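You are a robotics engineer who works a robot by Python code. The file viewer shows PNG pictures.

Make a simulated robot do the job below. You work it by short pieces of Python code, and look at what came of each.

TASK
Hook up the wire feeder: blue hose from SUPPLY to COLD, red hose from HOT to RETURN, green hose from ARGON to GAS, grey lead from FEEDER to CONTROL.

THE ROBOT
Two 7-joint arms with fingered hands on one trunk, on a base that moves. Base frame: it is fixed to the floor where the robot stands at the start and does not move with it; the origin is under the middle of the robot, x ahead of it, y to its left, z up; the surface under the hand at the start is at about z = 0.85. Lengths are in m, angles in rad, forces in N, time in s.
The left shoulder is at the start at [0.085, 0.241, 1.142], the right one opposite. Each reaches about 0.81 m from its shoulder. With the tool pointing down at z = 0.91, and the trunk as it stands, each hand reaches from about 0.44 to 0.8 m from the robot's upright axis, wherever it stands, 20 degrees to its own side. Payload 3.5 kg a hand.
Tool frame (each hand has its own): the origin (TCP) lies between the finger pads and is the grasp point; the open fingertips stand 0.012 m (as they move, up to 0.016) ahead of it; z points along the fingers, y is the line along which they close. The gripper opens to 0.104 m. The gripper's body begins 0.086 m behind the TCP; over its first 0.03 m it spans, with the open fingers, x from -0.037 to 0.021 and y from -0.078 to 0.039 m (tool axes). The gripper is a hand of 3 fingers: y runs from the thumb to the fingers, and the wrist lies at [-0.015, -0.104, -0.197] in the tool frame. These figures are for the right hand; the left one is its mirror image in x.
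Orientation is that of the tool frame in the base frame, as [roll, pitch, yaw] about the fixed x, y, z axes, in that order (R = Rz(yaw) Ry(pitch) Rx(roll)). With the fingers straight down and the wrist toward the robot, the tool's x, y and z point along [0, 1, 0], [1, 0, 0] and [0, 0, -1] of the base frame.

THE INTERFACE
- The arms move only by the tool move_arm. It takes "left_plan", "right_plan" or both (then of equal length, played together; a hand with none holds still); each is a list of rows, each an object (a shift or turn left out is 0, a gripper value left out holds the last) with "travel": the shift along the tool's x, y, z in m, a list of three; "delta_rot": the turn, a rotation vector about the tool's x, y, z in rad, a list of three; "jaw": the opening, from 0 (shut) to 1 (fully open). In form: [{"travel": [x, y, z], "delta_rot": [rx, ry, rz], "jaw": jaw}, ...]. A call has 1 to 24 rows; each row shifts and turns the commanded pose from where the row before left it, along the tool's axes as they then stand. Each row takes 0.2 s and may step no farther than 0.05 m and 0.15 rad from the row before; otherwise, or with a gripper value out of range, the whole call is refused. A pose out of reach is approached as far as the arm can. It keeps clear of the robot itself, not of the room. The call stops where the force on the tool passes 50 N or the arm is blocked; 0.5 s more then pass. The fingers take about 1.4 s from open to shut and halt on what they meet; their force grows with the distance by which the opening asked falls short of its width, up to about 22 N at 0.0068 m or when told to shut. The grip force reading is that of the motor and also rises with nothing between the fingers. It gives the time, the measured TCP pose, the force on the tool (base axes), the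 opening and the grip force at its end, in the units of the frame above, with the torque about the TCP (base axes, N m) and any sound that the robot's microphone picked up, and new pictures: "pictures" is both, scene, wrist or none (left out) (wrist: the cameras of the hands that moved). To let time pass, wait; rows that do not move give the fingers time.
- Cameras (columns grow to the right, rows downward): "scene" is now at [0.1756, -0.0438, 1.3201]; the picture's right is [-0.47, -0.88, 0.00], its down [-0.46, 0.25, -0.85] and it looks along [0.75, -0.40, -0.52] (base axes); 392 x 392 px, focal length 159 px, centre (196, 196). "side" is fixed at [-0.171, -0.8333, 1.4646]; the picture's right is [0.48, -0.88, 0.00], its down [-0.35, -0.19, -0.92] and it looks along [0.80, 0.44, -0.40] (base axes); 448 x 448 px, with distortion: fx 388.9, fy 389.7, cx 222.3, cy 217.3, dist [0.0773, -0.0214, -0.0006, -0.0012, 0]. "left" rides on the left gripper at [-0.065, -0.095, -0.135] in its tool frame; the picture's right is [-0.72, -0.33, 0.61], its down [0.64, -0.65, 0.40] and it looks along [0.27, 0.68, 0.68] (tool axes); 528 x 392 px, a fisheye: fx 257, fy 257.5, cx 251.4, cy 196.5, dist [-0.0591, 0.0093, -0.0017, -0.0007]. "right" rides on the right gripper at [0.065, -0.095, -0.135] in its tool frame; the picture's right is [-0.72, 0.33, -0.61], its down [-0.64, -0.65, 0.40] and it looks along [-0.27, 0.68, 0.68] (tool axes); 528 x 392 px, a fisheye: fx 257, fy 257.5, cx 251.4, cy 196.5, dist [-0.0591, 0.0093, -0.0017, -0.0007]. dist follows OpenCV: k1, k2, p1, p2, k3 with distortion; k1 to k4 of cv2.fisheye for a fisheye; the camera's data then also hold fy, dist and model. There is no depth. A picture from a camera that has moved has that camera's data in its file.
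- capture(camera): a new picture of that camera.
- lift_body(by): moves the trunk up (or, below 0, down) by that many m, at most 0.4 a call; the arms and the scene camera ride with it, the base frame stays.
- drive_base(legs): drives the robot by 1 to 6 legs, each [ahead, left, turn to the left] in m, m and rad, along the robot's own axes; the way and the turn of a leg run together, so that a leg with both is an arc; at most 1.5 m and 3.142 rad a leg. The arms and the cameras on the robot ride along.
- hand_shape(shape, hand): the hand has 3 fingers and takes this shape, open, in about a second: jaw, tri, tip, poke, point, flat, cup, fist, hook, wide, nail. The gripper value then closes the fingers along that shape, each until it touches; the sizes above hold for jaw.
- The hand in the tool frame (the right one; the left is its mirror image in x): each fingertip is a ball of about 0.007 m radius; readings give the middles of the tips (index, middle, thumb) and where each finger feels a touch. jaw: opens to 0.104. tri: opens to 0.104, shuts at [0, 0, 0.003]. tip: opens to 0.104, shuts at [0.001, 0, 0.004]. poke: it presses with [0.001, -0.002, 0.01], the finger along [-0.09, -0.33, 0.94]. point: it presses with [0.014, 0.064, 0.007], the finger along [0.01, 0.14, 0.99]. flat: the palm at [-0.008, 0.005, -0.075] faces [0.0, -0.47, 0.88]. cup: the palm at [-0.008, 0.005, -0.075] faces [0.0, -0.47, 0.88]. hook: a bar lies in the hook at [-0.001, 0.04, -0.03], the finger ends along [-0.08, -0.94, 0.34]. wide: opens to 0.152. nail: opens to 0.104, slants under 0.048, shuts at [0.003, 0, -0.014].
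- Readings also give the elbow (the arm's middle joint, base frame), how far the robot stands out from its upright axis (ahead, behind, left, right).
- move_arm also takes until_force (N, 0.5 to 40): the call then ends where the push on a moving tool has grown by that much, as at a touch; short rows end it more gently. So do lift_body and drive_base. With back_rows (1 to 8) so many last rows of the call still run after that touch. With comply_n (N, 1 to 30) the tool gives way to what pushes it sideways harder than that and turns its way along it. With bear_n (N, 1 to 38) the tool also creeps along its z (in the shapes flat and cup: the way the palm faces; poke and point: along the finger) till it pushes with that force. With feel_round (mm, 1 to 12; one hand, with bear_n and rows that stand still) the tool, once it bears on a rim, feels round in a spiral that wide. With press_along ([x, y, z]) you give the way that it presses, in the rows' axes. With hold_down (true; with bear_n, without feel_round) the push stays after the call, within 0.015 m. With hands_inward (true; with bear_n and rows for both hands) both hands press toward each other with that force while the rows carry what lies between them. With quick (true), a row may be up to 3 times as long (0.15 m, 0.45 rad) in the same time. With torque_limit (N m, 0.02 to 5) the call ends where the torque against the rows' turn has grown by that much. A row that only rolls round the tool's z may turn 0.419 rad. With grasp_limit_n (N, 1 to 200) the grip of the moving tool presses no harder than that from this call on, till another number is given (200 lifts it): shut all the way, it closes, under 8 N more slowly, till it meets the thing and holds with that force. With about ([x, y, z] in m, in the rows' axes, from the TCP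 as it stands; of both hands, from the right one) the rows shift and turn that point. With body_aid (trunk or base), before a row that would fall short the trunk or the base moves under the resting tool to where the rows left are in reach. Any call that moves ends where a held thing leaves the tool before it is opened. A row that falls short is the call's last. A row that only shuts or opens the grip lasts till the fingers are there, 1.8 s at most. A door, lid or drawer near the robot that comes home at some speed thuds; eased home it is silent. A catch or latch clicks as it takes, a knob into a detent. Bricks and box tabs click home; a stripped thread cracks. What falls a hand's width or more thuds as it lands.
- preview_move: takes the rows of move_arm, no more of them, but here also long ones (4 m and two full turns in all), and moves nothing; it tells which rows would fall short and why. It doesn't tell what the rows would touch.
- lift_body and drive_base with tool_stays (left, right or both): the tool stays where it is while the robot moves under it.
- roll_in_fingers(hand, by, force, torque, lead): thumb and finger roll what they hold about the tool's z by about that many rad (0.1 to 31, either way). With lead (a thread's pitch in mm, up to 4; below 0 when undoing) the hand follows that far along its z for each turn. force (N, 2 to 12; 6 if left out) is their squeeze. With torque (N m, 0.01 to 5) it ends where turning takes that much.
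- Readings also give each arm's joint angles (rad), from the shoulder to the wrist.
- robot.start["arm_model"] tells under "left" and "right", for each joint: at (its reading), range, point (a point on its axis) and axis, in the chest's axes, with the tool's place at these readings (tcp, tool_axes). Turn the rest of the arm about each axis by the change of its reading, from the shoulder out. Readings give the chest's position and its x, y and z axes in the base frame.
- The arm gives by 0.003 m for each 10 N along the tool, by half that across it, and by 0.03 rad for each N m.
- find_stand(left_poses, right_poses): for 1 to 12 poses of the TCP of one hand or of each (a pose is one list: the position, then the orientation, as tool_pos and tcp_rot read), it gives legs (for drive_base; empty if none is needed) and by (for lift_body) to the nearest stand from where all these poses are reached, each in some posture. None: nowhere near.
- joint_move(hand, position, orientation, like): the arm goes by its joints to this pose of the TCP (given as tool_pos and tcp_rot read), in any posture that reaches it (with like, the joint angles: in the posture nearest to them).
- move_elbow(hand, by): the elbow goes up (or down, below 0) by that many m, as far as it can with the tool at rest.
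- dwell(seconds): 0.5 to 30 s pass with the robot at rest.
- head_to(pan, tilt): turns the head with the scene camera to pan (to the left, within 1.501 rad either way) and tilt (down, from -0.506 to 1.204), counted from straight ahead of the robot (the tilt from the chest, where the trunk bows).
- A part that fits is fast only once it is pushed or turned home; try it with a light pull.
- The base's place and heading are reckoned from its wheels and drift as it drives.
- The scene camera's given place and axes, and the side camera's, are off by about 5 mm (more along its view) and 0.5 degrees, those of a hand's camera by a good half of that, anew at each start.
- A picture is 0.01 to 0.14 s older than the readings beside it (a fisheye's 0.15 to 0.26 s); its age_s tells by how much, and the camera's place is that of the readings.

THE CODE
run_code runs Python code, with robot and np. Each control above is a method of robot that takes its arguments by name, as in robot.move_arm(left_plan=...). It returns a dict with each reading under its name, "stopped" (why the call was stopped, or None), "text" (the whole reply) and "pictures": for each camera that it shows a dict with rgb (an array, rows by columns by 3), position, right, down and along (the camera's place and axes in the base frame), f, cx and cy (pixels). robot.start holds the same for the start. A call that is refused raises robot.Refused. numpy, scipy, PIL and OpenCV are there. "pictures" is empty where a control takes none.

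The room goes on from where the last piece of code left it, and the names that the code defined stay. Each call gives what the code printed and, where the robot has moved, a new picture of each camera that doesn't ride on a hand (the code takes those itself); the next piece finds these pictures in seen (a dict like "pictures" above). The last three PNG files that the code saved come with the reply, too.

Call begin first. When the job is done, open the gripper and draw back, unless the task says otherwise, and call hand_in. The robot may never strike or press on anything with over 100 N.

Request:
begin()

```text
The code runs in /workdir/runs/start0.
time: 0.0
left_tool_pos: [0.4692, -0.0604, 1.3647]
left_tcp_rot: [-3.14, 0.0, 1.571]
left_contact_force: [-1.0, 0.7, -0.3]
left_moment: [0.0, -0.02, -0.03]
left_finger_gap: 0.1038
left_grip_force: 0.1
left_shape: jaw
left_fingertips: [[-0.0055, 0.0584, 0.0025], [0.0111, 0.0593, 0.0043], [-0.0003, -0.059, 0.0016]]
left_joint angles: [2.684, -0.316, -1.347, 0.424, -1.576, 1.871, -2.372]
left_elbow: [0.2433, 0.1197, 1.3674]
right_tool_pos: [0.3316, -0.4671, 1.3852]
right_tcp_rot: [3.141, 0.0, 1.57]
right_contact_force: [0.3, 0.2, 0.3]
right_moment: [0.02, 0.02, 0.02]
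right_finger_gap: 0.1041
right_grip_force: 0.1
right_shape: jaw
right_fingertips: [[0.0064, 0.0582, 0.0032], [-0.0104, 0.0592, 0.0042], [0.0007, -0.0593, 0.0019]]
right_joint angles: [0.4, 2.321, 0.496, 1.115, 2.208, -1.803, -0.031]
right_elbow: [0.0641, -0.4508, 1.3593]
trunk travel left (down, up): [-0.24, 0.514]
robot x, y, heading: [-0.0015, -0.0012, -0.004]
stands out: [0.545, 0.24, 0.307, 0.54]
chest position: [0.065, 0.0001, 1.1467]
chest axes: [[0.9836, 0.0, -0.1805], [0.0, 1.0, 0.0], [0.1805, 0.0, 0.9836]]
head pan, tilt: [-0.492, 0.548]
at 0 s; pictures: scene, side
```

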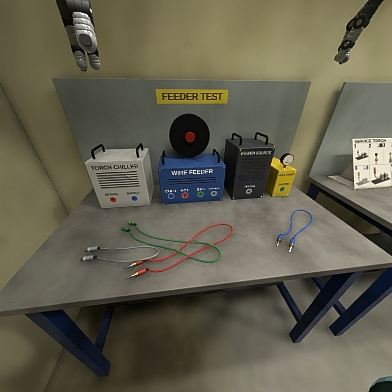

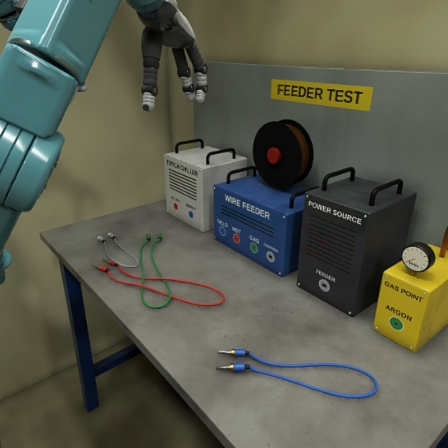

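```python
import cv2, json
from PIL import Image
S=robot.start
print(S.keys())
for k,v in S['pictures'].items():
    print(k,{a:(b if a!='rgb' else b.shape) for a,b in v.items()})
print(S['arm_model'])
def save(img,name,scale=1,crop=None):
    if crop is not None:
        x0,y0,x1,y1=crop
        img=img[y0:y1,x0:x1]
    if scale!=1:
        img=cv2.resize(img,None,fx=scale,fy=scale,interpolation=cv2.INTER_CUBIC)
    Image.fromarray(img).save(name)
save(S['pictures']['scene']['rgb'],'a.png',4,(50,90,350,310))
save(S['pictures']['side']['rgb'],'b.png',3,(60,110,448,420))
```

```text
dict_keys(['stopped', 'text', 'time', 'left_tool_pos', 'left_tcp_rot', 'left_contact_force', 'left_moment', 'left_finger_gap', 'left_grip_force', 'left_shape', 'left_fingertips', 'left_joint angles', 'left_elbow', 'right_tool_pos', 'right_tcp_rot', 'right_contact_force', 'right_moment', 'right_finger_gap', 'right_grip_force', 'right_shape', 'right_fingertips', 'right_joint angles', 'right_elbow', 'trunk travel left (down, up)', 'robot x, y, heading', 'stands out', 'chest position', 'chest axes', 'head pan, tilt', 'pictures', 'arm_model'])
scene {'position': array([ 0.1756, -0.0438,  1.3201]), 'right': array([-0.472 , -0.8816,  0.    ]), 'down': array([-0.459 ,  0.2457, -0.8538]), 'along': array([ 0.7527, -0.403 , -0.5206]), 'f': 158.9, 'cx': 196.0, 'cy': 196.0, 'age_s': 0.047, 'rgb': (392, 392, 3)}
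right {'position': array([ 0.2357, -0.4046,  1.5205]), 'right': array([ 0.3276, -0.7186,  0.6134]), 'down': array([-0.6525, -0.6416, -0.4032]), 'along': array([ 0.6833, -0.2682, -0.6791]), 'f': 257.0, 'cx': 251.4, 'cy': 196.5, 'fy': 257.5, 'dist': array([-0.0591,  0.0093, -0.0017, -0.0007]), 'model': 'fisheye', 'age_s': 0.165, 'rgb': (392, 528, 3)}
left {'position': array([ 0.3732, -0.1248,  1.4993]), 'right': array([-0.3246, -0.7204, -0.613 ]), 'down': array([-0.6521,  0.6399, -0.4067]), 'along': array([ 0.6852,  0.2677, -0.6773]), 'f': 257.0, 'cx': 251.4, 'cy': 196.5, 'fy': 257.5, 'dist': array([-0.0591,  0.0093, -0.0017, -0.0007]), 'model': 'fisheye', 'age_s': 0.216, 'rgb': (392, 528, 3)}
side {'position': array([-0.171 , -0.8333,  1.4646]), 'right': array([ 0.4791, -0.8778,  0.    ]), 'down': array([-0.3529, -0.1926, -0.9156]), 'along': array([ 0.8037,  0.4387, -0.402 ]), 'f': 388.9, 'cx': 222.3, 'cy': 217.3, 'fy': 389.7, 'dist': array([ 0.0773, -0.0214, -0.0006, -0.0012,  0.    ]), 'model': 'radial', 'age_s': 0.027, 'rgb': (448, 448, 3)}
{'left': {'at': [2.68379, -0.31643, -1.34792, 0.42394, -1.57656, 1.87064, -2.37155], 'range': [[-1.15192, 2.96706], [-0.40143, 2.56563], [-2.56563, 2.56563], [0.03491, 2.51327], [-2.86234, 2.86234], [-2.00713, 2.00713], [-3.00197, 3.00197]], 'point': [[0.02, 0.1735, 0.0], [0.02, 0.2405, 0.0], [0.058, 0.2124, 0.0771], [0.1371, 0.12, 0.2521], [0.1727, 0.0814, 0.3296], [0.2193, -0.0445, 0.4631], [0.2599, -0.0445, 0.4259]], 'axis': [[0.0, -1.0, 0.0], [-0.897, 0.0, 0.442], [-0.4201, 0.3112, -0.8525], [0.8444, -0.21, -0.4928], [-0.2462, 0.6649, -0.7052], [0.4709, 0.718, 0.5126], [-0.7366, 0.0003, 0.6763]], 'slides': [False, False, False, False, False, False, False], 'tcp': [0.3578, -0.0597, 0.288], 'tool_axes': [[0.0, 1.0, -0.0004], [0.9834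, 0.0, 0.1812], [0.1812, -0.0004, -0.9834]]}, 'right': {'at': [0.40003, 2.32111, 0.49567, 1.11579, 2.20767, -1.80258, -0.03107], 'range': [[-1.15192, 2.96706], [-0.40143, 2.56563], [-2.56563, 2.56563], [0.03491, 2.51327], [-2.86234, 2.86234], [-2.00713, 2.00713], [-3.00197, 3.00197]], 'point': [[0.02, -0.1735, 0.0], [0.02, -0.2405, 0.0], [-0.004, -0.3067, 0.0568], [-0.0407, -0.4518, 0.2084], [-0.0125, -0.4775, 0.2939], [0.0802, -0.4832, 0.4589], [0.1207, -0.4832, 0.4217]], 'axis': [[0.0, -1.0, 0.0], [-0.9211, 0.0, -0.3894], [-0.2655, -0.7315, 0.628], [-0.6887, 0.5997, 0.4074], [0.4894, -0.0301, 0.8715], [-0.0206, -0.9995, -0.023], [0.736, 0.0004, -0.677]], 'slides': [False, False, False, False, False, False, False], 'tcp': [0.2185, -0.468, 0.2838], 'tool_axes': [[-0.0004, 1.0, 0.0002], [0.9836, 0.0003, 0.1804], [0.1804, 0.0002, -0.9836]]}}
at 0 s; pictures: a.png, b.png
```

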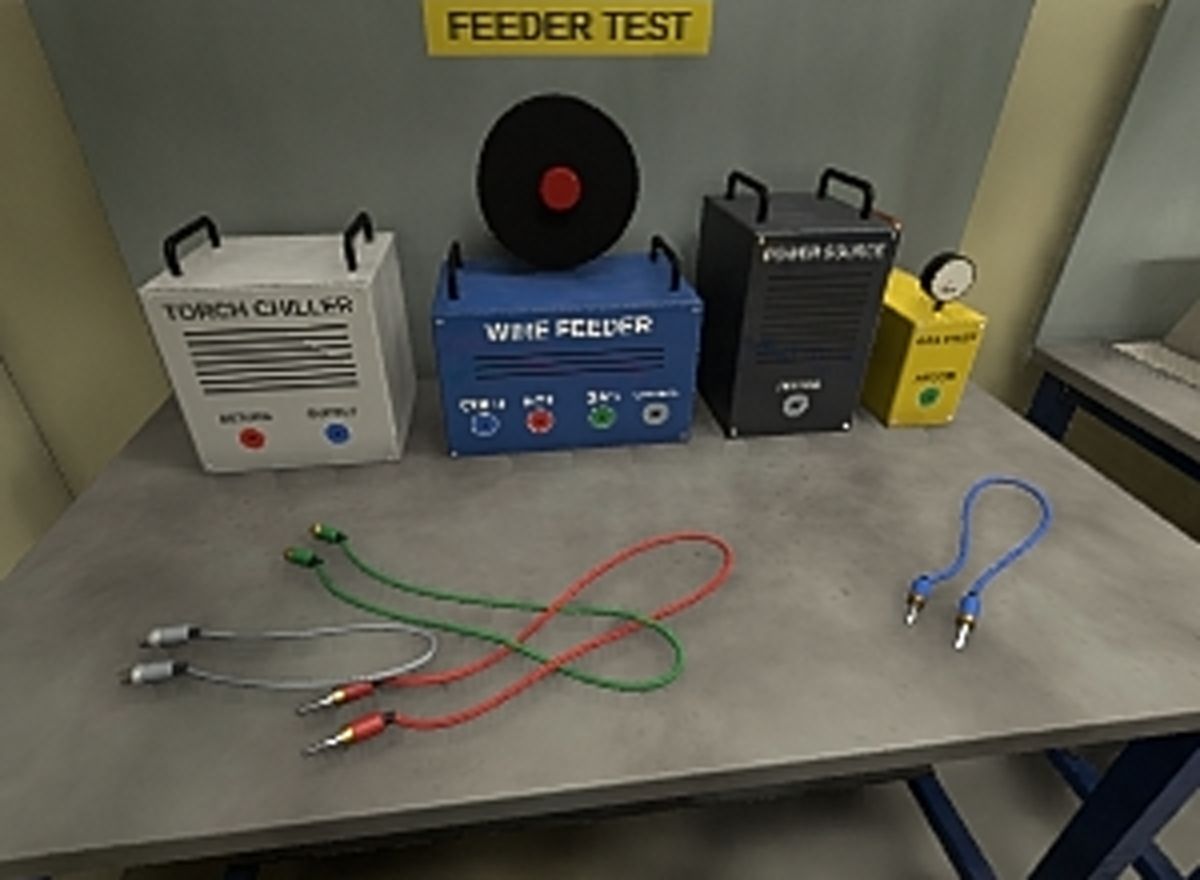

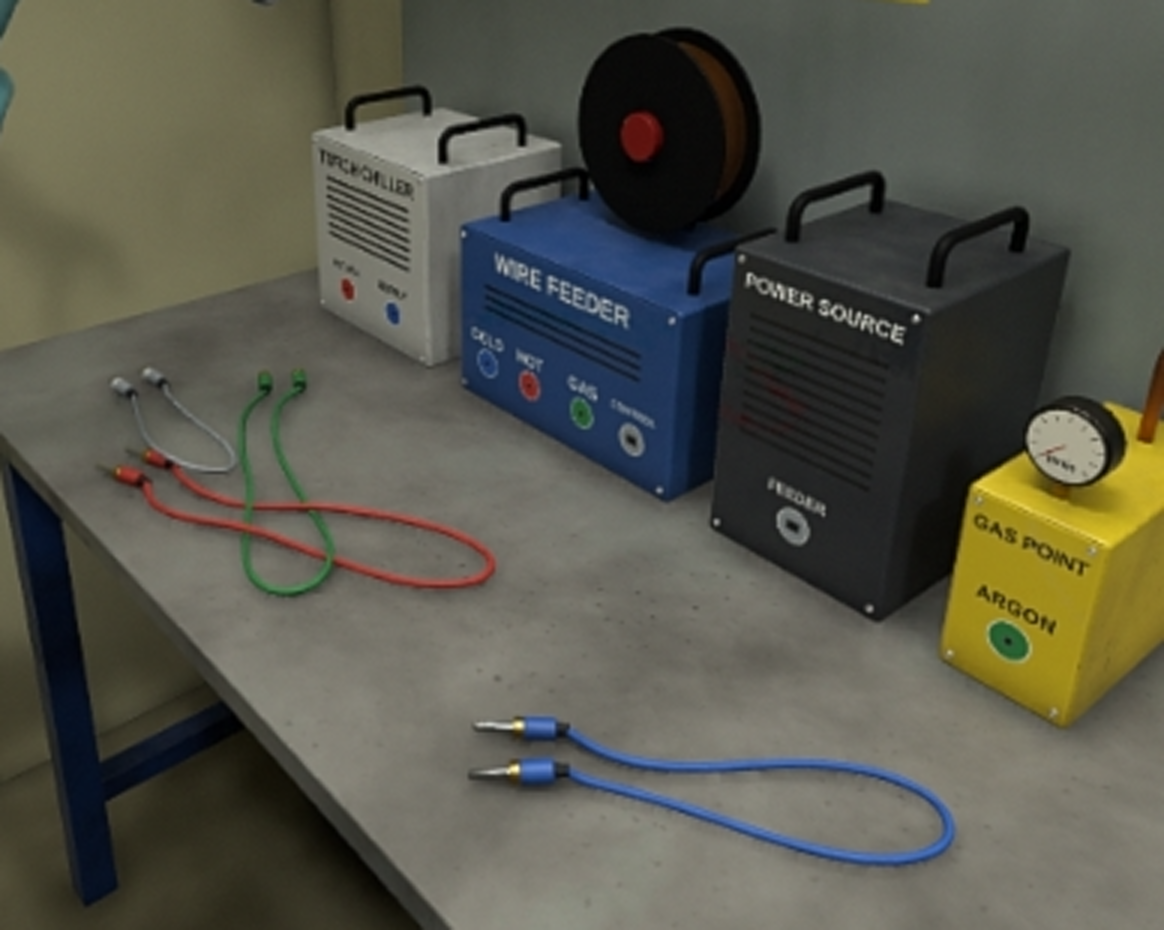

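```python
from scipy.spatial.transform import Rotation as Rot
np.set_printoptions(precision=4,suppress=True,linewidth=160)
def camR(c): return np.stack([c['right'],c['down'],c['along']],1)
def camK(c): return np.array([[c['f'],0,c['cx']],[0,c.get('fy',c['f']),c['cy']],[0,0,1.]])
def ray(c,uv):
    p=np.array(uv,float).reshape(1,1,2)
    m=c.get('model')
    if m=='fisheye':
        x=(p[0,0,0]-c['cx'])/c['f']; y=(p[0,0,1]-c['cy'])/c['fy']
        td=np.hypot(x,y); k=c['dist']; t=td
        for i in range(20):
            f=t*(1+k[0]*t**2+k[1]*t**4+k[2]*t**6+k[3]*t**8)-td
            d=1+3*k[0]*t**2+5*k[1]*t**4+7*k[2]*t**6+9*k[3]*t**8
            t-=f/d
        v=np.array([np.sin(t)*x/max(td,1e-9),np.sin(t)*y/max(td,1e-9),np.cos(t)])
    elif m=='radial':
        q=cv2.undistortPoints(p,camK(c),np.array(c['dist']))[0,0]; v=np.array([q[0],q[1],1])
    else:
        v=np.array([(uv[0]-c['cx'])/c['f'],(uv[1]-c['cy'])/c['f'],1])
    v=camR(c)@v
    return np.array(c['position']),v/np.linalg.norm(v)
def proj(c,P):
    P=np.atleast_2d(np.array(P,float))
    q=(P-c['position'])@camR(c)
    m=c.get('model')
    if m=='fisheye':
        r=np.hypot(q[:,0],q[:,1]); t=np.arctan2(r,q[:,2]); k=c['dist']
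        td=t*(1+k[0]*t**2+k[1]*t**4+k[2]*t**6+k[3]*t**8)
        s=td/np.maximum(r,1e-12)
        o=np.stack([c['cx']+c['f']*q[:,0]*s,c['cy']+c['fy']*q[:,1]*s],1)
    elif m=='radial':
        o=cv2.projectPoints(q,np.zeros(3),np.zeros(3),camK(c),np.array(c['dist']))[0][:,0]
    else:
        o=np.stack([c['cx']+c['f']*q[:,0]/q[:,2],c['cy']+c['f']*q[:,1]/q[:,2]],1)
    return o if len(o)>1 else o[0]
def tri(obs):
    A=np.zeros((3,3));b=np.zeros(3);rs=[]
    for c,uv in obs:
        o,d=ray(c,uv);M=np.eye(3)-np.outer(d,d);A+=M;b+=M@o;rs.append((o,M))
    P=np.linalg.solve(A,b)
    return P,[float(np.linalg.norm(M@(P-o))) for o,M in rs]
def onz(c,uv,z):
    o,d=ray(c,uv);return o+d*(z-o[2])/d[2]
def onplane(c,uv,p,n):
    o,d=ray(c,uv);return o+d*((np.array(p)-o)@n)/(d@n)
sc=S['pictures']['scene'];sd=S['pictures']['side']
A=lambda u,v:(50+(u+.5)/4-.5,90+(v+.5)/4-.5)
B=lambda u,v:(60+(u+.5)/3-.5,110+(v+.5)/3-.5)
pts={'RETURN':((252,437),(347,289)),'SUPPLY':((338,433),(393,313)),'COLD':((484,424),(487,364)),'HOT':((540,420),(529,385)),'GAS':((601,417),(581,412)),'CONTROL':((655,413),(631,439)),'FEEDER':((795,405),(792,526)),'ARGON':((929,397),(1008,640)),
'blue1':((921,586),(541,728)),'blue2':((970,606),(538,772)),'red1':((357,692),(155,459)),'red2':((368,727),(129,475)),'gr1':((327,534),(299,379)),'gr2':((302,557),(264,380)),'gy1':((170,635),(153,376)),'gy2':((154,673),(121,387)),
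'chBL':((205,472),(322,308)),'chBR':((402,461),(427,366)),'wfBL':((449,458),(463,389)),'wfBR':((690,443),(667,500)),'psBL':((728,438),(711,530)),'psBR':((853,431),(876,620)),'gBL':((888,427),(942,660)),'gBR':((953,424),(1064,727))}
P0={}
for k,(a,b) in pts.items():
    P0[k],e=tri([(sc,A(*a)),(sd,B(*b))]);print(k,P0[k],np.round(e,4))
for uv in [(0,316),(392,264),(310,200),(88,195)]: print(uv,onz(sc,uv,0.85))
save(S['pictures']['left']['rgb'],'a.png',2);save(S['pictures']['right']['rgb'],'b.png',2)
```

```text
RETURN [0.9835 0.008  0.8874] [0.0034 0.0034]
SUPPLY [ 0.9408 -0.0906  0.8889] [0.0043 0.0043]
COLD [ 0.8691 -0.2633  0.8901] [0.0031 0.0031]
HOT [ 0.8401 -0.3309  0.8926] [0.0033 0.0033]
GAS [ 0.8099 -0.4061  0.8925] [0.0038 0.0038]
CONTROL [ 0.7815 -0.4732  0.8938] [0.003 0.003]
FEEDER [ 0.7076 -0.6524  0.8943] [0.0022 0.0022]
ARGON [ 0.6348 -0.8309  0.8957] [0.0022 0.0022]
blue1 [ 0.4214 -0.5519  0.8582] [0.0024 0.0024]
blue2 [ 0.3816 -0.569   0.8598] [0.0027 0.0027]
red1 [ 0.5734 -0.0365  0.8527] [0.0075 0.0075]
red2 [ 0.5355 -0.0381  0.8545] [0.0079 0.0079]
gr1 [ 0.8015 -0.0464  0.8463] [0.0061 0.0061]
gr2 [ 0.7733 -0.0168  0.8493] [0.0072 0.0072]
gy1 [0.7223 0.1062 0.8479] [0.0073 0.0073]
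gy2 [0.6819 0.1175 0.8482] [0.0082 0.0082]
chBL [1.016  0.0755 0.8348] [0.0034 0.0034]
chBR [ 0.9081 -0.1582  0.8444] [0.0054 0.0054]
wfBL [ 0.8934 -0.2175  0.8364] [0.0033 0.0033]
wfBR [ 0.7611 -0.5201  0.8465] [0.0057 0.0057]
psBL [ 0.7422 -0.5724  0.8448] [0.0015 0.0015]
psBR [ 0.6699 -0.7348  0.8508] [0.0038 0.0038]
gBL [ 0.6541 -0.7892  0.8473] [0.0012 0.0012]
gBR [ 0.6156 -0.8765  0.8498] [0.0029 0.0029]
(0, 316) [0.5743 0.3071 0.85  ]
(392, 264) [ 0.1618 -0.7788  0.85  ]
(310, 200) [ 0.5247 -0.9364  0.85  ]
(88, 195) [1.1577 0.1338 0.85  ]
at 0 s; pictures: a.png, b.png
```

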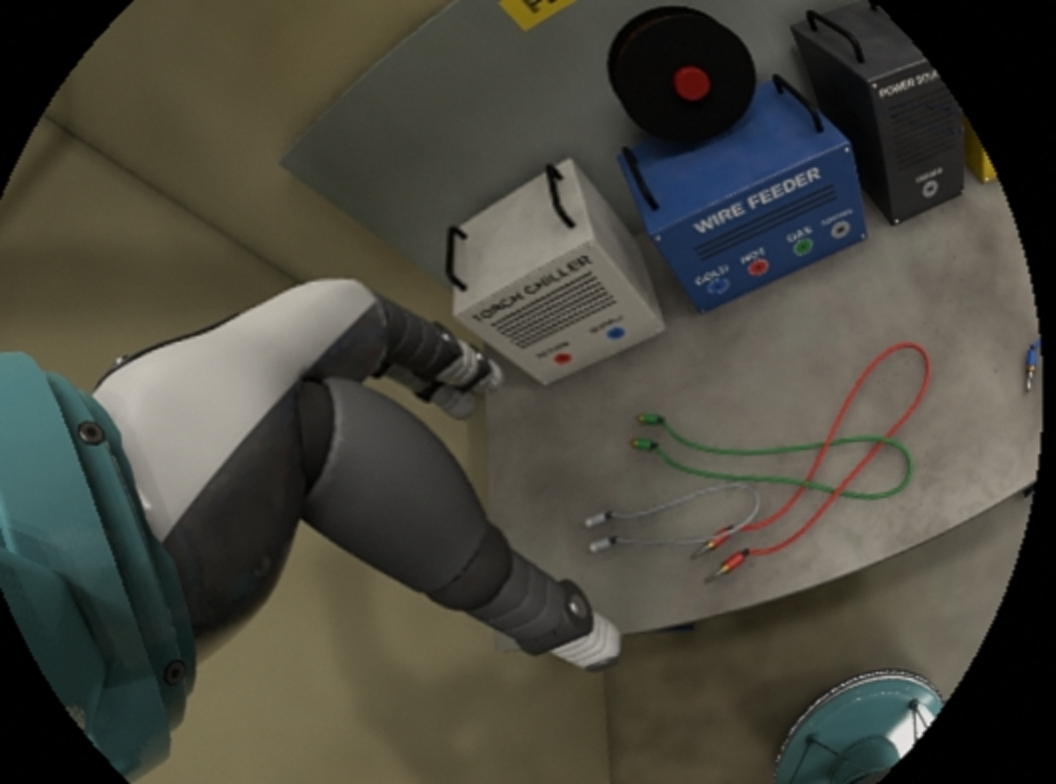

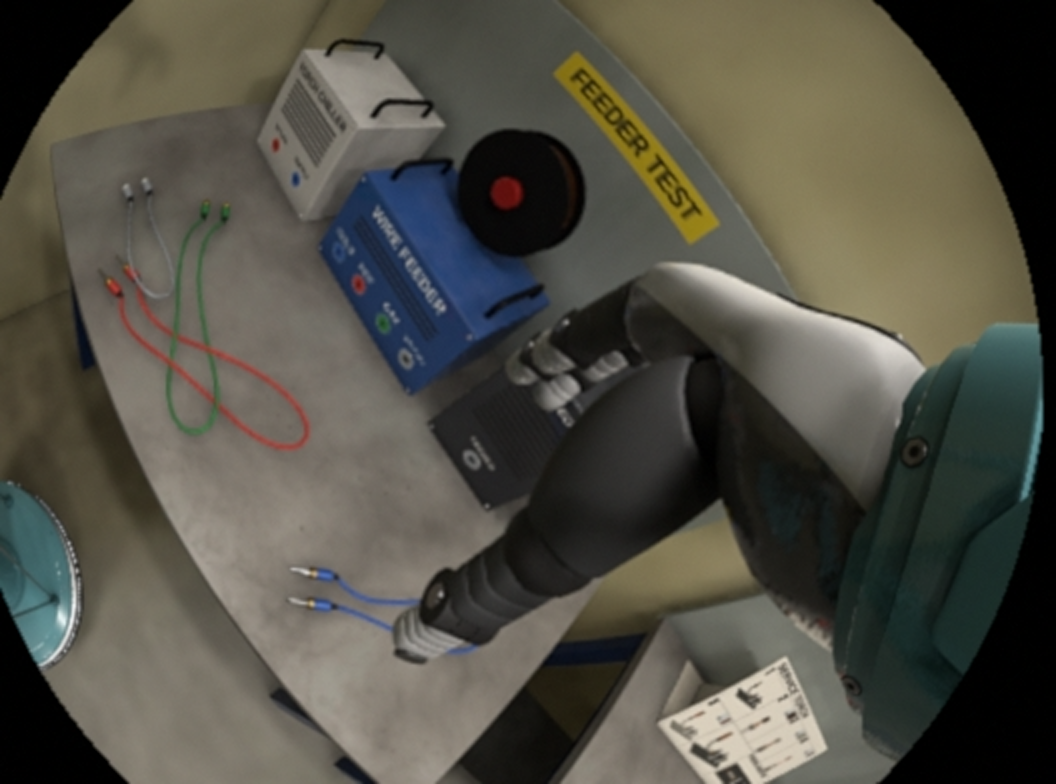

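```python
ST=dict(S)
def upd(r):
    for k,v in r.items():
        if k not in('pictures',): ST[k]=v
    return r
def pose(h):
    return np.array(ST[h+'_tool_pos'],float),Rot.from_euler('xyz',ST[h+'_tcp_rot']).as_matrix()
def eul(R): return Rot.from_matrix(R).as_euler('xyz').tolist()
def rows_between(p0,R0,p1,R1,step=0.04,astep=0.12,n=None):
    rv=Rot.from_matrix(R0.T@R1).as_rotvec()
    if n is None: n=int(max(1,np.ceil(np.linalg.norm(p1-p0)/step),np.ceil(np.linalg.norm(rv)/astep)))
    rows=[];R=R0.copy();dR=Rot.from_rotvec(rv/n).as_matrix()
    for i in range(n):
        rows.append({'travel':(R.T@(p1-p0)/n).tolist(),'delta_rot':(rv/n).tolist()});R=R@dR
    return rows
def brief(r,h=None):
    for hh in ([h] if h else ['left','right']):
        print(hh,'p',np.array(ST[hh+'_tool_pos']),'rot',np.array(ST[hh+'_tcp_rot']),'F',ST[hh+'_contact_force'],'M',ST[hh+'_moment'],'gap',ST[hh+'_finger_gap'],'gf',ST[hh+'_grip_force'],'q',ST[hh+'_joint angles'])
    if r is not None:
        if r.get('stopped'): print('STOPPED',r['stopped'])
        extra={k:v for k,v in r.items() if k not in S and k!='pictures'}
        if extra: print(extra)
def goto(h,p1,R1=None,step=0.04,astep=0.12,quiet=False,**kw):
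    p0,R0=pose(h)
    if R1 is None: R1=R0
    rows=rows_between(p0,R0,np.array(p1,float),R1,step,astep)
    r=None
    for i in range(0,len(rows),24):
        r=upd(robot.move_arm(**{h+'_plan':rows[i:i+24]},**kw))
        if r['stopped']: break
    if not quiet or r['stopped']: brief(r,h)
    return r
def prev(h,p1,R1):
    p0,R0=pose(h)
    r=robot.preview_move(**{h+'_plan':rows_between(p0,R0,np.array(p1,float),R1,n=12)})
    print(r['text']);return r
def cap(c):
    r=robot.capture(camera=c);return r['pictures'][c]
th=np.radians(-22.57)
U=np.array([np.cos(th),np.sin(th),0]);V=np.array([-np.sin(th),np.cos(th),0]);Z=np.array([0,0,1.])
Bm=np.stack([U,V,Z],1)
def W(u,v,z): return u*U+v*V+z*Z
def bench(P): return np.array(P)@Bm
for k,v in P0.items(): print(k,bench(v))
r=upd(robot.drive_base(legs=[[0,0,th]]))
print(r['text'])
r=upd(robot.head_to(pan=0,tilt=0.9))
save(cap('scene')['rgb'],'a.png',2.5)
```

```text
RETURN [0.9051 0.3849 0.8874]
SUPPLY [0.9035 0.2774 0.8889]
COLD [0.9036 0.0904 0.8901]
HOT [0.9028 0.0169 0.8926]
GAS [ 0.9037 -0.0641  0.8925]
CONTROL [ 0.9033 -0.137   0.8938]
FEEDER [ 0.9038 -0.3309  0.8943]
ARGON [ 0.9051 -0.5236  0.8957]
blue1 [ 0.601  -0.3479  0.8582]
blue2 [ 0.5707 -0.379   0.8598]
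red1 [0.5435 0.1864 0.8527]
red2 [0.5091 0.1704 0.8545]
gr1 [0.758  0.2648 0.8463]
gr2 [0.7205 0.2812 0.8493]
gy1 [0.6262 0.3753 0.8479]
gy2 [0.5846 0.3702 0.8482]
chBL [0.9092 0.4596 0.8348]
chBR [0.8992 0.2025 0.8444]
wfBL [0.9085 0.1421 0.8364]
wfBR [ 0.9025 -0.1882  0.8465]
psBL [ 0.905  -0.2437  0.8448]
psBR [ 0.9007 -0.4214  0.8508]
gBL [ 0.9069 -0.4777  0.8473]
gBR [ 0.9048 -0.5731  0.8498]
time: 1.4
left_tool_pos: [0.4099, -0.2373, 1.3631]
left_tcp_rot: [3.141, -0.002, 1.173]
left_contact_force: [-0.2, 0.1, 0.1]
left_moment: [-0.01, -0.02, -0.01]
left_finger_gap: 0.1038
left_grip_force: 0.1
left_shape: jaw
left_fingertips: [[-0.0055, 0.0584, 0.0025], [0.0111, 0.0593, 0.0043], [-0.0003, -0.059, 0.0016]]
left_joint angles: [2.684, -0.318, -1.349, 0.422, -1.578, 1.871, -2.372]
left_elbow: [0.2697, 0.0141, 1.3682]
right_tool_pos: [0.122, -0.5601, 1.3849]
right_tcp_rot: [3.14, -0.003, 1.172]
right_contact_force: [-0.4, -1.0, 0.9]
right_moment: [-0.01, -0.01, 0.0]
right_finger_gap: 0.1041
right_grip_force: 0.0
right_shape: jaw
right_fingertips: [[0.0064, 0.0582, 0.0032], [-0.0104, 0.0592, 0.0042], [0.0007, -0.0593, 0.0019]]
right_joint angles: [0.401, 2.32, 0.496, 1.117, 2.208, -1.801, -0.03]
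right_elbow: [-0.1183, -0.4426, 1.3552]
trunk travel left (down, up): [-0.24, 0.514]
robot x, y, heading: [-0.0, -0.0002, -0.392]
stands out: [0.544, 0.24, 0.307, 0.541]
chest position: [0.0587, -0.0246, 1.1464]
chest axes: [[0.9068, -0.3811, -0.1802], [0.3876, 0.9218, 0.0005], [0.1659, -0.0703, 0.9836]]
head pan, tilt: [-0.492, 0.548]
at 3 s; pictures: scene, side, a.png
```

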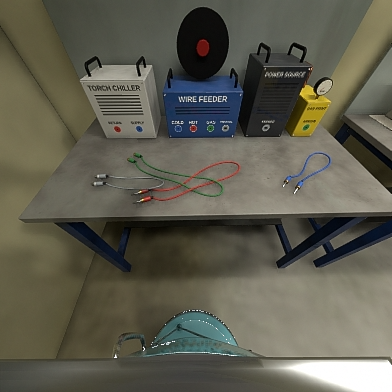

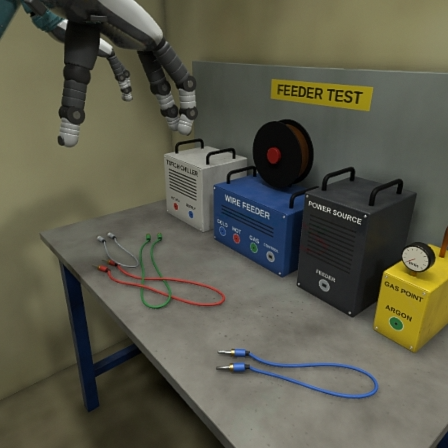

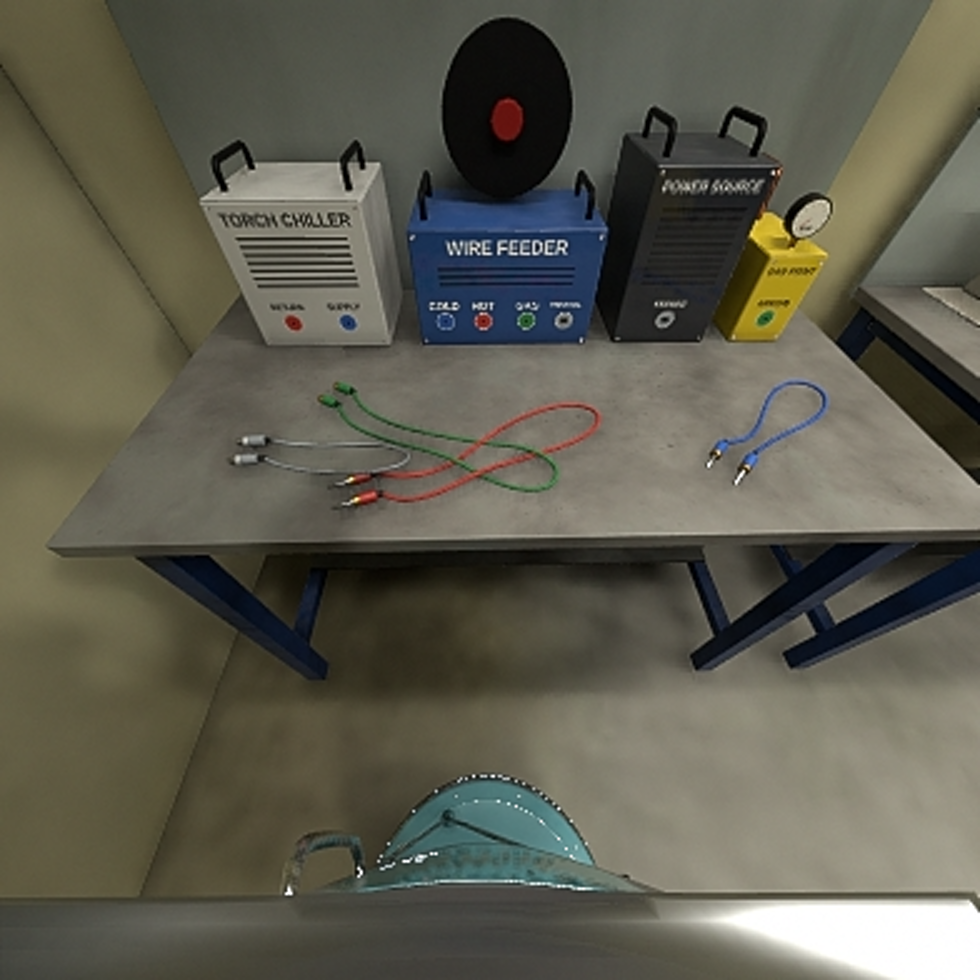

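```python
sc2=seen['scene']
print({a:b for a,b in sc2.items() if a!='rgb'})
C=lambda u,v:((u+.5)/2.5-.5,(v+.5)/2.5-.5)
for n,uv,z in [('FL',(48,547),.85),('Fmid',(490,538),.85),('FR',(978,530),.85),('legL',(326,680),0),('legR',(696,670),0),('wall1',(140,895),0),('wall2',(262,562),0),('base',(490,776),.2),('base',(490,776),.3)]:
    print(n,bench(onz(sc2,C(*uv),z)))
pts2={'RETURN':(293,323),'SUPPLY':(348,323),'COLD':(445,321),'HOT':(483,321),'GAS':(527,321),'CONTROL':(564,320),'FEEDER':(664,319),'ARGON':(764,318)}
for k,uv in pts2.items():
    print(k,bench(onplane(sc2,C(*uv),W(.904,0,0),U)))
AM=S['arm_model']
def fk_chest(h,q):
    m=AM[h];T=np.eye(4);Ts=[]
    for i in range(7):
        a=np.array(m['axis'][i]);a/=np.linalg.norm(a);p=np.array(m['point'][i])
        Ts.append((T[:3,:3]@p+T[:3,3],T[:3,:3]@a))
        R=Rot.from_rotvec(a*(q[i]-m['at'][i])).as_matrix()
        Ti=np.eye(4);Ti[:3,:3]=R;Ti[:3,3]=p-R@p;T=T@Ti
    R0=np.array(m['tool_axes']).T
    return T[:3,:3]@np.array(m['tcp'])+T[:3,3],T[:3,:3]@R0,Ts
def chest(): return np.array(ST['chest position']),np.array(ST['chest axes']).T
def fk(h,q,ch=None):
    cp,cR=ch or chest();p,R,Ts=fk_chest(h,q)
    return cp+cR@p,cR@R,[(cp+cR@a,cR@b) for a,b in Ts]
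for h in ['left','right']:
    p,R,Ts=fk(h,ST[h+'_joint angles']);print(p,pose(h)[0],eul(R));print([t[0] for t in Ts])
    print([ (pose(h)[1].T@(t[0]-p)).round(3) for t in Ts[3:]])
    p,R,Ts=fk_chest(h,np.zeros(7));print('zero',p,R,[(t[0].round(3),t[1].round(2)) for t in Ts])
```

```text
{'position': array([ 0.1579, -0.0666,  1.2896]), 'right': array([-0.3884, -0.9215,  0.    ]), 'down': array([-0.7223,  0.3045, -0.621 ]), 'along': array([ 0.5722, -0.2412, -0.7838]), 'f': 158.9, 'cx': 196.0, 'cy': 196.0, 'age_s': 0.043}
FL [0.4313 0.5599 0.85  ]
Fmid [ 0.4419 -0.0013  0.85  ]
FR [ 0.4509 -0.6403  0.85  ]
legL [0.4695 0.493  0.    ]
legR [ 0.4922 -0.6287  0.    ]
wall1 [0.0144 0.8042 0.    ]
wall2 [0.8675 0.8252 0.    ]
base [0.2229 0.0005 0.2   ]
base [0.2181 0.0004 0.3   ]
RETURN [0.904  0.3776 0.8892]
SUPPLY [0.904  0.2715 0.889 ]
COLD [0.904  0.0836 0.8925]
HOT [0.904  0.0104 0.8923]
GAS [ 0.904  -0.0745  0.8921]
CONTROL [ 0.904  -0.1457  0.8939]
FEEDER [ 0.904  -0.3382  0.8954]
ARGON [ 0.904  -0.5304  0.8969]
[ 0.408  -0.2361  1.3652] [ 0.4086 -0.2365  1.365 ] [3.141548683921938, 0.0009204855289213221, 1.1712142357122097]
[array([0.1447, 0.1279, 1.1428]), array([0.1707, 0.1896, 1.1428]), array([0.207 , 0.1438, 1.2118]), array([0.272 , 0.0163, 1.3697]), array([ 0.3022, -0.0382,  1.4395]), array([ 0.3177, -0.1813,  1.5625]), array([ 0.3483, -0.1943,  1.5186])]
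[array([ 0.18 , -0.223, -0.004]), array([ 0.141, -0.174, -0.074]), array([ 0.016, -0.105, -0.197]), array([ 0.016, -0.072, -0.153])]
zero [-0.0154  0.2254 -0.8004] [[-0.0001  0.7985 -0.6019]
 [ 1.      0.     -0.    ]
 [ 0.     -0.6019 -0.7985]] [(array([0.02 , 0.174, 0.   ]), array([ 0., -1.,  0.])), (array([0.02, 0.24, 0.  ]), array([ 1.,  0., -0.])), (array([ 0.02 ,  0.241, -0.09 ]), array([0., 0., 1.])), (array([ 0.049,  0.241, -0.302]), array([-0., -1.,  0.])), (array([ 0.02 ,  0.241, -0.391]), array([0., 0., 1.])), (array([ 0.02 ,  0.241, -0.58 ]), array([-0., -1.,  0.])), (array([ 0.02 ,  0.241, -0.635]), array([ 0., -0.,  1.]))]
[ 0.1227 -0.559   1.3862] [ 0.1223 -0.5598  1.3851] [3.1414024723567957, -0.0010676669851528153, 1.1725970574239026]
[array([ 0.01  , -0.1919,  1.1428]), array([-0.016 , -0.2537,  1.1428]), array([-0.054 , -0.3095,  1.203 ]), array([-0.1184, -0.4399,  1.3587]), array([-0.0886, -0.4803,  1.4377]), array([ 0.0205, -0.5326,  1.5834]), array([ 0.051 , -0.5454,  1.5395])]
[array([ 0.016, -0.268,  0.027]), array([-0.01 , -0.225, -0.052]), array([-0.015, -0.104, -0.197]), array([-0.015, -0.071, -0.153])]
zero [-0.0154 -0.2253 -0.8003] [[ 0.0001  0.7986 -0.6019]
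 [ 1.     -0.0001  0.0001]
 [ 0.0001 -0.6019 -0.7986]] [(array([ 0.02 , -0.174,  0.   ]), array([ 0., -1.,  0.])), (array([ 0.02, -0.24,  0.  ]), array([-1.,  0.,  0.])), (array([ 0.02, -0.24, -0.09]), array([-0.,  0., -1.])), (array([ 0.049, -0.24 , -0.302]), array([-0., -1., -0.])), (array([ 0.02 , -0.24 , -0.391]), array([-0.,  0., -1.])), (array([ 0.02, -0.24, -0.58]), array([-0., -1., -0.])), (array([ 0.02 , -0.24 , -0.635]), array([-0.,  0., -1.]))]
at 3 s; pictures: none, as the robot has not moved
```

```python
from scipy.optimize import least_squares
def ik(h,p,R,q0=None,ch=None,w=0.002,elbow_z=None):
    lo,hi=np.array(AM[h]['range']).T
    if q0 is None: q0=ST[h+'_joint angles']
    q0=np.clip(np.array(q0,float),lo+.03,hi-.03)
    def f(q):
        pp,RR,Ts=fk(h,q,ch)
        e=[pp-p,0.3*Rot.from_matrix(R.T@RR).as_rotvec(),w*(q-q0)]
        if elbow_z is not None: e.append([0.05*(Ts[3][0][2]-elbow_z)])
        return np.concatenate(e)
    s=least_squares(f,q0,bounds=(lo+.02,hi-.02))
    pp,RR,Ts=fk(h,s.x,ch)
    return s.x,np.linalg.norm(pp-p),np.linalg.norm(Rot.from_matrix(R.T@RR).as_rotvec()),Ts[3][0],Ts[5][0]
def Rplug(h,yaw,tilt=0.44,roll=0.):
    # pin direction at yaw (bench frame, 0 = into boxes); pin on the side away from the camera; hand leans back by tilt
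    d=np.cos(yaw)*U+np.sin(yaw)*V
    z=-Z*np.cos(tilt)+d*np.sin(tilt)
    a=d*np.cos(tilt)+Z*np.sin(tilt)
    x=a if h=='left' else -a
    y=np.cross(z,x)
    R=np.stack([x,y,z],1)
    return Rot.from_rotvec(d*roll).as_matrix()@R
for h,v in [('left',.275),('left',.085),('right',-.14),('right',-.33),('right',-.53)]:
    R=Rplug(h,0);p=W(.885,v,.89)
    r=robot.find_stand(**{h+'_poses':[list(p)+eul(R)]});print(h,v,r['text'])
r=upd(robot.lift_body(by=-0.1));print(r['text'])
```

```text
left 0.275 legs: [[0.3, 0.0, 0.0]]
by: 0.0
left 0.085 legs: [[0.3, 0.0, 0.0]]
by: 0.0
right -0.14 legs: [[0.3, 0.0, 0.0]]
by: 0.0
right -0.33 legs: [[0.3, -0.075, 0.0]]
by: 0.0
right -0.53 legs: [[0.3, -0.225, 0.0]]
by: 0.0
time: 4.5
left_tool_pos: [0.4067, -0.2364, 1.2665]
left_tcp_rot: [3.135, 0.003, 1.172]
left_contact_force: [-0.9, -0.4, 0.6]
left_moment: [-0.01, -0.03, -0.01]
left_finger_gap: 0.1038
left_grip_force: 0.0
left_shape: jaw
left_fingertips: [[-0.0055, 0.0584, 0.0025], [0.0111, 0.0593, 0.0043], [-0.0003, -0.059, 0.0016]]
left_joint angles: [2.824, -0.197, -1.323, 0.723, -1.503, 1.916, -2.171]
left_elbow: [0.3225, 0.0337, 1.284]
right_tool_pos: [0.1216, -0.5599, 1.2877]
right_tcp_rot: [3.136, 0.0, 1.172]
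right_contact_force: [-0.7, -0.1, 0.4]
right_moment: [-0.03, 0.01, 0.0]
right_finger_gap: 0.1041
right_grip_force: 0.1
right_shape: jaw
right_fingertips: [[0.0064, 0.0582, 0.0032], [-0.0104, 0.0592, 0.0042], [0.0007, -0.0593, 0.0019]]
right_joint angles: [0.569, 2.234, 0.649, 1.168, 2.098, -1.941, 0.035]
right_elbow: [-0.096, -0.4657, 1.2396]
trunk travel left (down, up): [-0.14, 0.614]
robot x, y, heading: [-0.0001, -0.0002, -0.392]
stands out: [0.543, 0.24, 0.303, 0.55]
chest position: [0.0959, -0.0404, 1.0465]
chest axes: [[0.8822, -0.3716, -0.2893], [0.3882, 0.9216, -0.0001], [0.2667, -0.1122, 0.9572]]
head pan, tilt: [0.0, 0.901]
at 5 s; pictures: scene, side
```

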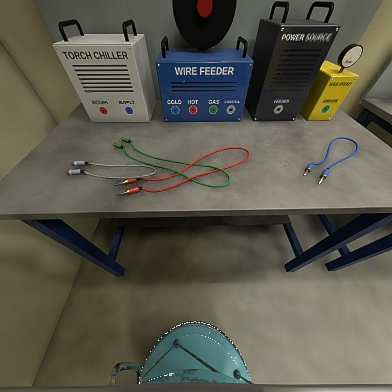

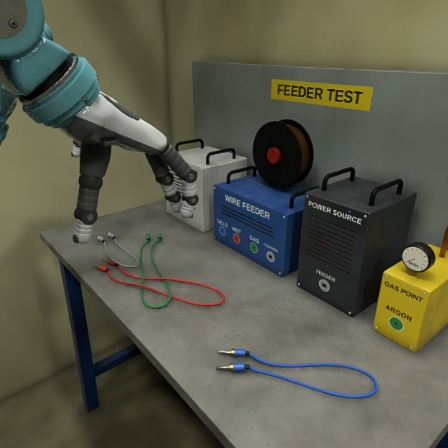

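```python
r=upd(robot.lift_body(by=0.1));brief(r)
CAMP={'right':np.array([.065,-.095,-.135]),'left':np.array([-.065,-.095,-.135])}
CAMR={}
for h in ['left','right']:
    Rt=Rot.from_euler('xyz',S[h+'_tcp_rot']).as_matrix()
    CAMR[h]=Rt.T@camR(S['pictures'][h]);print(h,CAMR[h],Rt.T@(S['pictures'][h]['position']-np.array(S[h+'_tool_pos'])))
def margin(h,q):
    lo,hi=np.array(AM[h]['range']).T;return float(np.min(np.minimum(q-lo,hi-q)))
QN={'right':np.array([0.6,0.6,0.0,1.4,0.,0.,0.]),'left':np.array([0.6,0.6,0.0,1.4,0.,0.,0.])}
def lookposes(h,cpos,target,px=None,n=24):
    if px is None: px=(170,170) if h=='right' else (335,170)
    c=dict(S['pictures'][h]);c['right'],c['down'],c['along']=CAMR[h].T
    dt=ray(c,px)[1];d=np.array(target)-cpos;d/=np.linalg.norm(d)
    R0=Rot.align_vectors([d],[dt])[0].as_matrix();out=[]
    for a in np.arange(n)*2*np.pi/n:
        R=Rot.from_rotvec(d*a).as_matrix()@R0;p=cpos-R@CAMP[h]
        q,e,ea,el,wr=ik(h,p,R,QN[h])
        if e<.003 and ea<.02: out.append((np.linalg.norm((q-QN[h])*[1,1,1,.5,.7,1,.5]),p,R,q,el,wr))
    out.sort(key=lambda t:t[0]);return out
def showl(o,k=5):
    for t in o[:k]: print(round(t[0],2),'tcp',bench(t[1]),'q',t[3].round(2),'el',bench(t[4]),'wr',bench(t[5]))
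o=lookposes('right',W(.3,-.5,1.05),W(.1,0,.85));showl(o)
```

```text
left p [ 0.4103 -0.2378  1.3626] rot [-3.141  0.003  1.176] F [0.0, -0.4, 0.2] M [-0.01, -0.01, 0.0] gap 0.1038 gf 0.0 q [2.691, -0.319, -1.384, 0.415, -1.538, 1.862, -2.374]
right p [ 0.1249 -0.561   1.3845] rot [-3.14  -0.002  1.175] F [0.4, 0.7, -0.8] M [0.02, 0.06, 0.02] gap 0.1041 gf 0.0 q [0.335, 2.253, 0.672, 1.119, 2.094, -1.871, 0.016]
left [[-0.7203  0.64    0.2676]
 [-0.3238 -0.6513  0.6863]
 [ 0.6135  0.4077  0.6762]] [-0.0644 -0.0962 -0.1344]
right [[-0.7183 -0.6421 -0.2677]
 [ 0.3285 -0.6522  0.6831]
 [-0.6132  0.4028  0.6795]] [ 0.0624 -0.0959 -0.1354]
2.11 tcp [ 0.308  -0.3293  1.0024] q [ 0.15  1.78 -0.25  1.83 -0.24  1.57  0.98] el [ 0.1127 -0.5377  1.1987] wr [ 0.3782 -0.5095  1.1146]
2.12 tcp [ 0.3011 -0.3253  1.0192] q [ 0.35  1.84 -0.44  1.89 -0.19  1.58  0.71] el [ 0.0972 -0.5351  1.2153] wr [ 0.3626 -0.5097  1.1298]
2.19 tcp [ 0.2903 -0.3235  1.0344] q [ 0.49  1.91 -0.59  1.94 -0.15  1.61  0.41] el [ 0.0799 -0.5308  1.2318] wr [ 0.344  -0.5126  1.141 ]
2.22 tcp [ 0.3104 -0.3353  0.9849] q [-0.14  1.88 -0.1   1.78 -0.17  1.54  1.09] el [ 0.1383 -0.5298  1.2178] wr [ 0.3899 -0.5122  1.0963]
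2.28 tcp [ 0.2764 -0.3242  1.0467] q [ 0.61  1.98 -0.72  1.98 -0.14  1.64  0.12] el [ 0.0613 -0.5258  1.2441] wr [ 0.3239 -0.5182  1.1473]
at 6 s; pictures: scene, side
```

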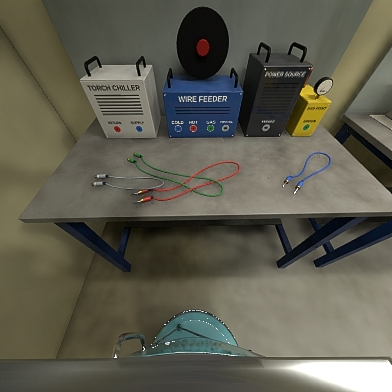

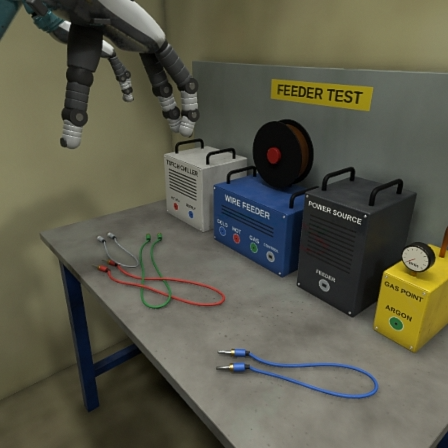

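```python
def jm(h,p,R,like=None):
    kw={} if like is None else {'like':[float(x) for x in like]}
    r=upd(robot.joint_move(hand=h,position=[float(x) for x in p],orientation=eul(R),**kw));brief(r,h);return r
t=o[1]
r=jm('right',t[1],t[2],t[3])
robot.dwell(seconds=0.5)
c=cap('right');img=cv2.resize(c['rgb'],None,fx=2,fy=2,interpolation=cv2.INTER_CUBIC)
for u in [0.1,0.15,0.2,0.25]:
    for z in [.6,.7,.8,.85,.9,1.0]:
        x,y=proj(c,W(u,0,z))*2+.5;cv2.circle(img,(int(x),int(y)),3,(255,0,0) if z!=.85 else (255,255,0),-1)
save(img,'a.png')
```

```text
right p [ 0.1524 -0.4156  1.0189] rot [ 2.605  0.475 -3.009] F [-0.3, -0.1, -0.3] M [-0.03, 0.01, 0.0] gap 0.1039 gf 0.2 q [0.346, 1.84, -0.438, 1.887, -0.19, 1.587, 0.707]
at 12 s; pictures: scene, side, a.png
```

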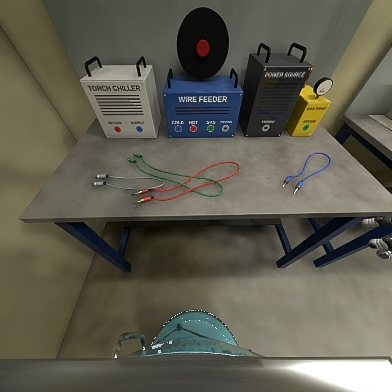

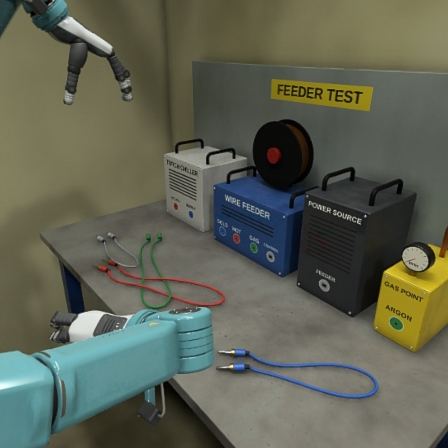

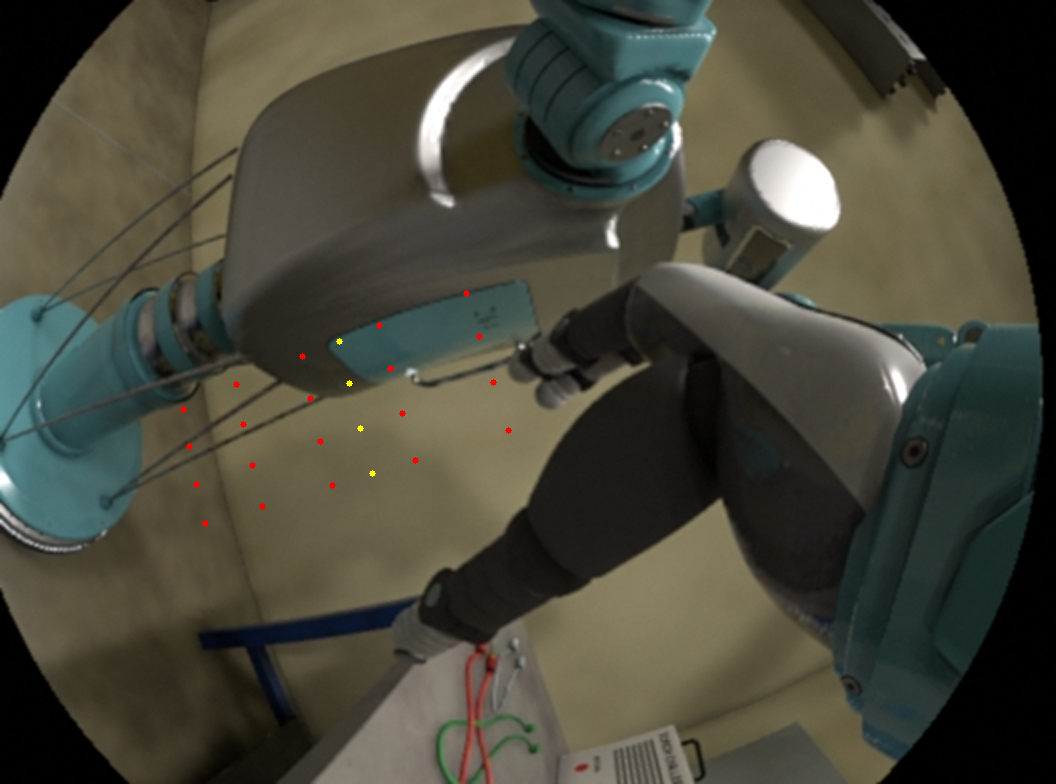

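```python
o=lookposes('right',W(.52,-.46,1.08),W(.58,-.36,.85),px=(150,200));showl(o,8)
for t in o[:3]: print(bench(t[2].T))
```

```text
1.95 tcp [ 0.5582 -0.4617  0.9068] q [ 1.04  0.67  0.12  1.02  0.83 -1.79 -0.01] el [ 0.2785 -0.4313  1.0109] wr [ 0.5103 -0.5589  1.1024]
1.95 tcp [ 0.576  -0.4611  0.9117] q [ 1.15  0.64  0.1   0.88  0.79 -1.76 -0.31] el [ 0.2981 -0.4225  1.0303] wr [ 0.5307 -0.5572  1.1085]
1.97 tcp [ 0.5404 -0.4579  0.9038] q [ 0.92  0.69  0.16  1.17  0.85 -1.83  0.3 ] el [ 0.2585 -0.4375  0.9932] wr [ 0.4896 -0.5554  1.0985]
1.98 tcp [ 0.5925 -0.4561  0.9181] q [ 1.26  0.6   0.08  0.76  0.75 -1.74 -0.6 ] el [ 0.3149 -0.4128  1.0499] wr [ 0.5494 -0.5504  1.1163]
2.03 tcp [ 0.6067 -0.4471  0.9258] q [ 1.34  0.56  0.07  0.67  0.73 -1.73 -0.86] el [ 0.3275 -0.4033  1.0667] wr [ 0.5652 -0.5392  1.1253]
2.03 tcp [ 0.5238 -0.4499  0.9029] q [ 0.82  0.69  0.22  1.31  0.85 -1.89  0.6 ] el [ 0.2421 -0.438   0.9764] wr [ 0.4699 -0.5471  1.097 ]
2.09 tcp [ 0.6175 -0.4347  0.934 ] q [ 1.38  0.53  0.05  0.64  0.74 -1.74 -1.09] el [ 0.3355 -0.3951  1.0761] wr [ 0.5769 -0.5241  1.1349]
2.1 tcp [ 0.4982 -0.3591  0.9357] q [ 0.93  1.27 -0.6   1.8  -1.51  1.53 -0.37] el [ 0.1719 -0.5234  1.0807] wr [ 0.4348 -0.4429  1.1332]
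[[ 0.2203  0.8827  0.4152]
 [ 0.9372 -0.0736 -0.3408]
 [-0.2703  0.4642 -0.8435]]
[[-0.0324  0.9288  0.3693]
 [ 0.9604  0.1312 -0.2457]
 [-0.2767  0.3467 -0.8963]]
[[ 0.4584  0.777   0.4313]
 [ 0.858  -0.2604 -0.4427]
 [-0.2317  0.573  -0.7861]]
at 12 s; pictures: none, as the robot has not moved
```

```python
t=o[2]
r=goto('right',W(.33,-.42,1.12))
q,e,ea,el,wr=ik('right',t[1]+[0,0,.15],t[2],t[3]);print(q,e,ea)
r=jm('right',t[1]+[0,0,.15],t[2],q)
r=goto('right',t[1]+[0,0,.01],t[2])
def snap(h,wait=0.5):
    if wait: upd(robot.dwell(seconds=wait))
    c=cap(h);c['tool']=pose(h) if h in('left','right') else None;return c
cB1=snap('right');save(cB1['rgb'],'a.png',2)
```

```text
right p [ 0.1446 -0.5103  1.1182] rot [ 2.606  0.474 -3.016] F [-0.5, 0.3, 0.0] M [0.06, 0.0, 0.01] gap 0.1039 gf 0.1 q [0.044, 2.068, -0.204, 1.41, 0.042, 2.011, 0.609]
{'right hand out of reach, approached as far as the arm can': 'row 4 (row 4: joint 6 at its end (1 is at the shoulder); short by 0.007 m and 0.017 rad)', "right joints allow a turn about the tool's z of": [2.443, 0.0]}
[ 1.3399  0.8588 -0.1743  1.102   1.0789 -1.9871  0.4772] 1.7750908000030024e-05 6.884270820403284e-05
right p [ 0.3224 -0.6291  1.0535] rot [-2.631 -0.447  0.646] F [-0.9, 0.6, -0.1] M [-0.01, -0.01, -0.02] gap 0.1039 gf 0.1 q [1.342, 0.867, -0.192, 1.105, 1.098, -1.977, 0.485]
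right p [ 0.3229 -0.6298  0.9114] rot [-2.631 -0.448  0.645] F [0.9, -0.1, -0.1] M [-0.01, -0.01, 0.0] gap 0.1039 gf 0.1 q [0.942, 0.911, -0.188, 1.175, 1.21, -1.646, 0.428]
{"right joints allow a turn about the tool's z of": [1.396, -0.873]}
at 21 s; pictures: scene, side, a.png
```

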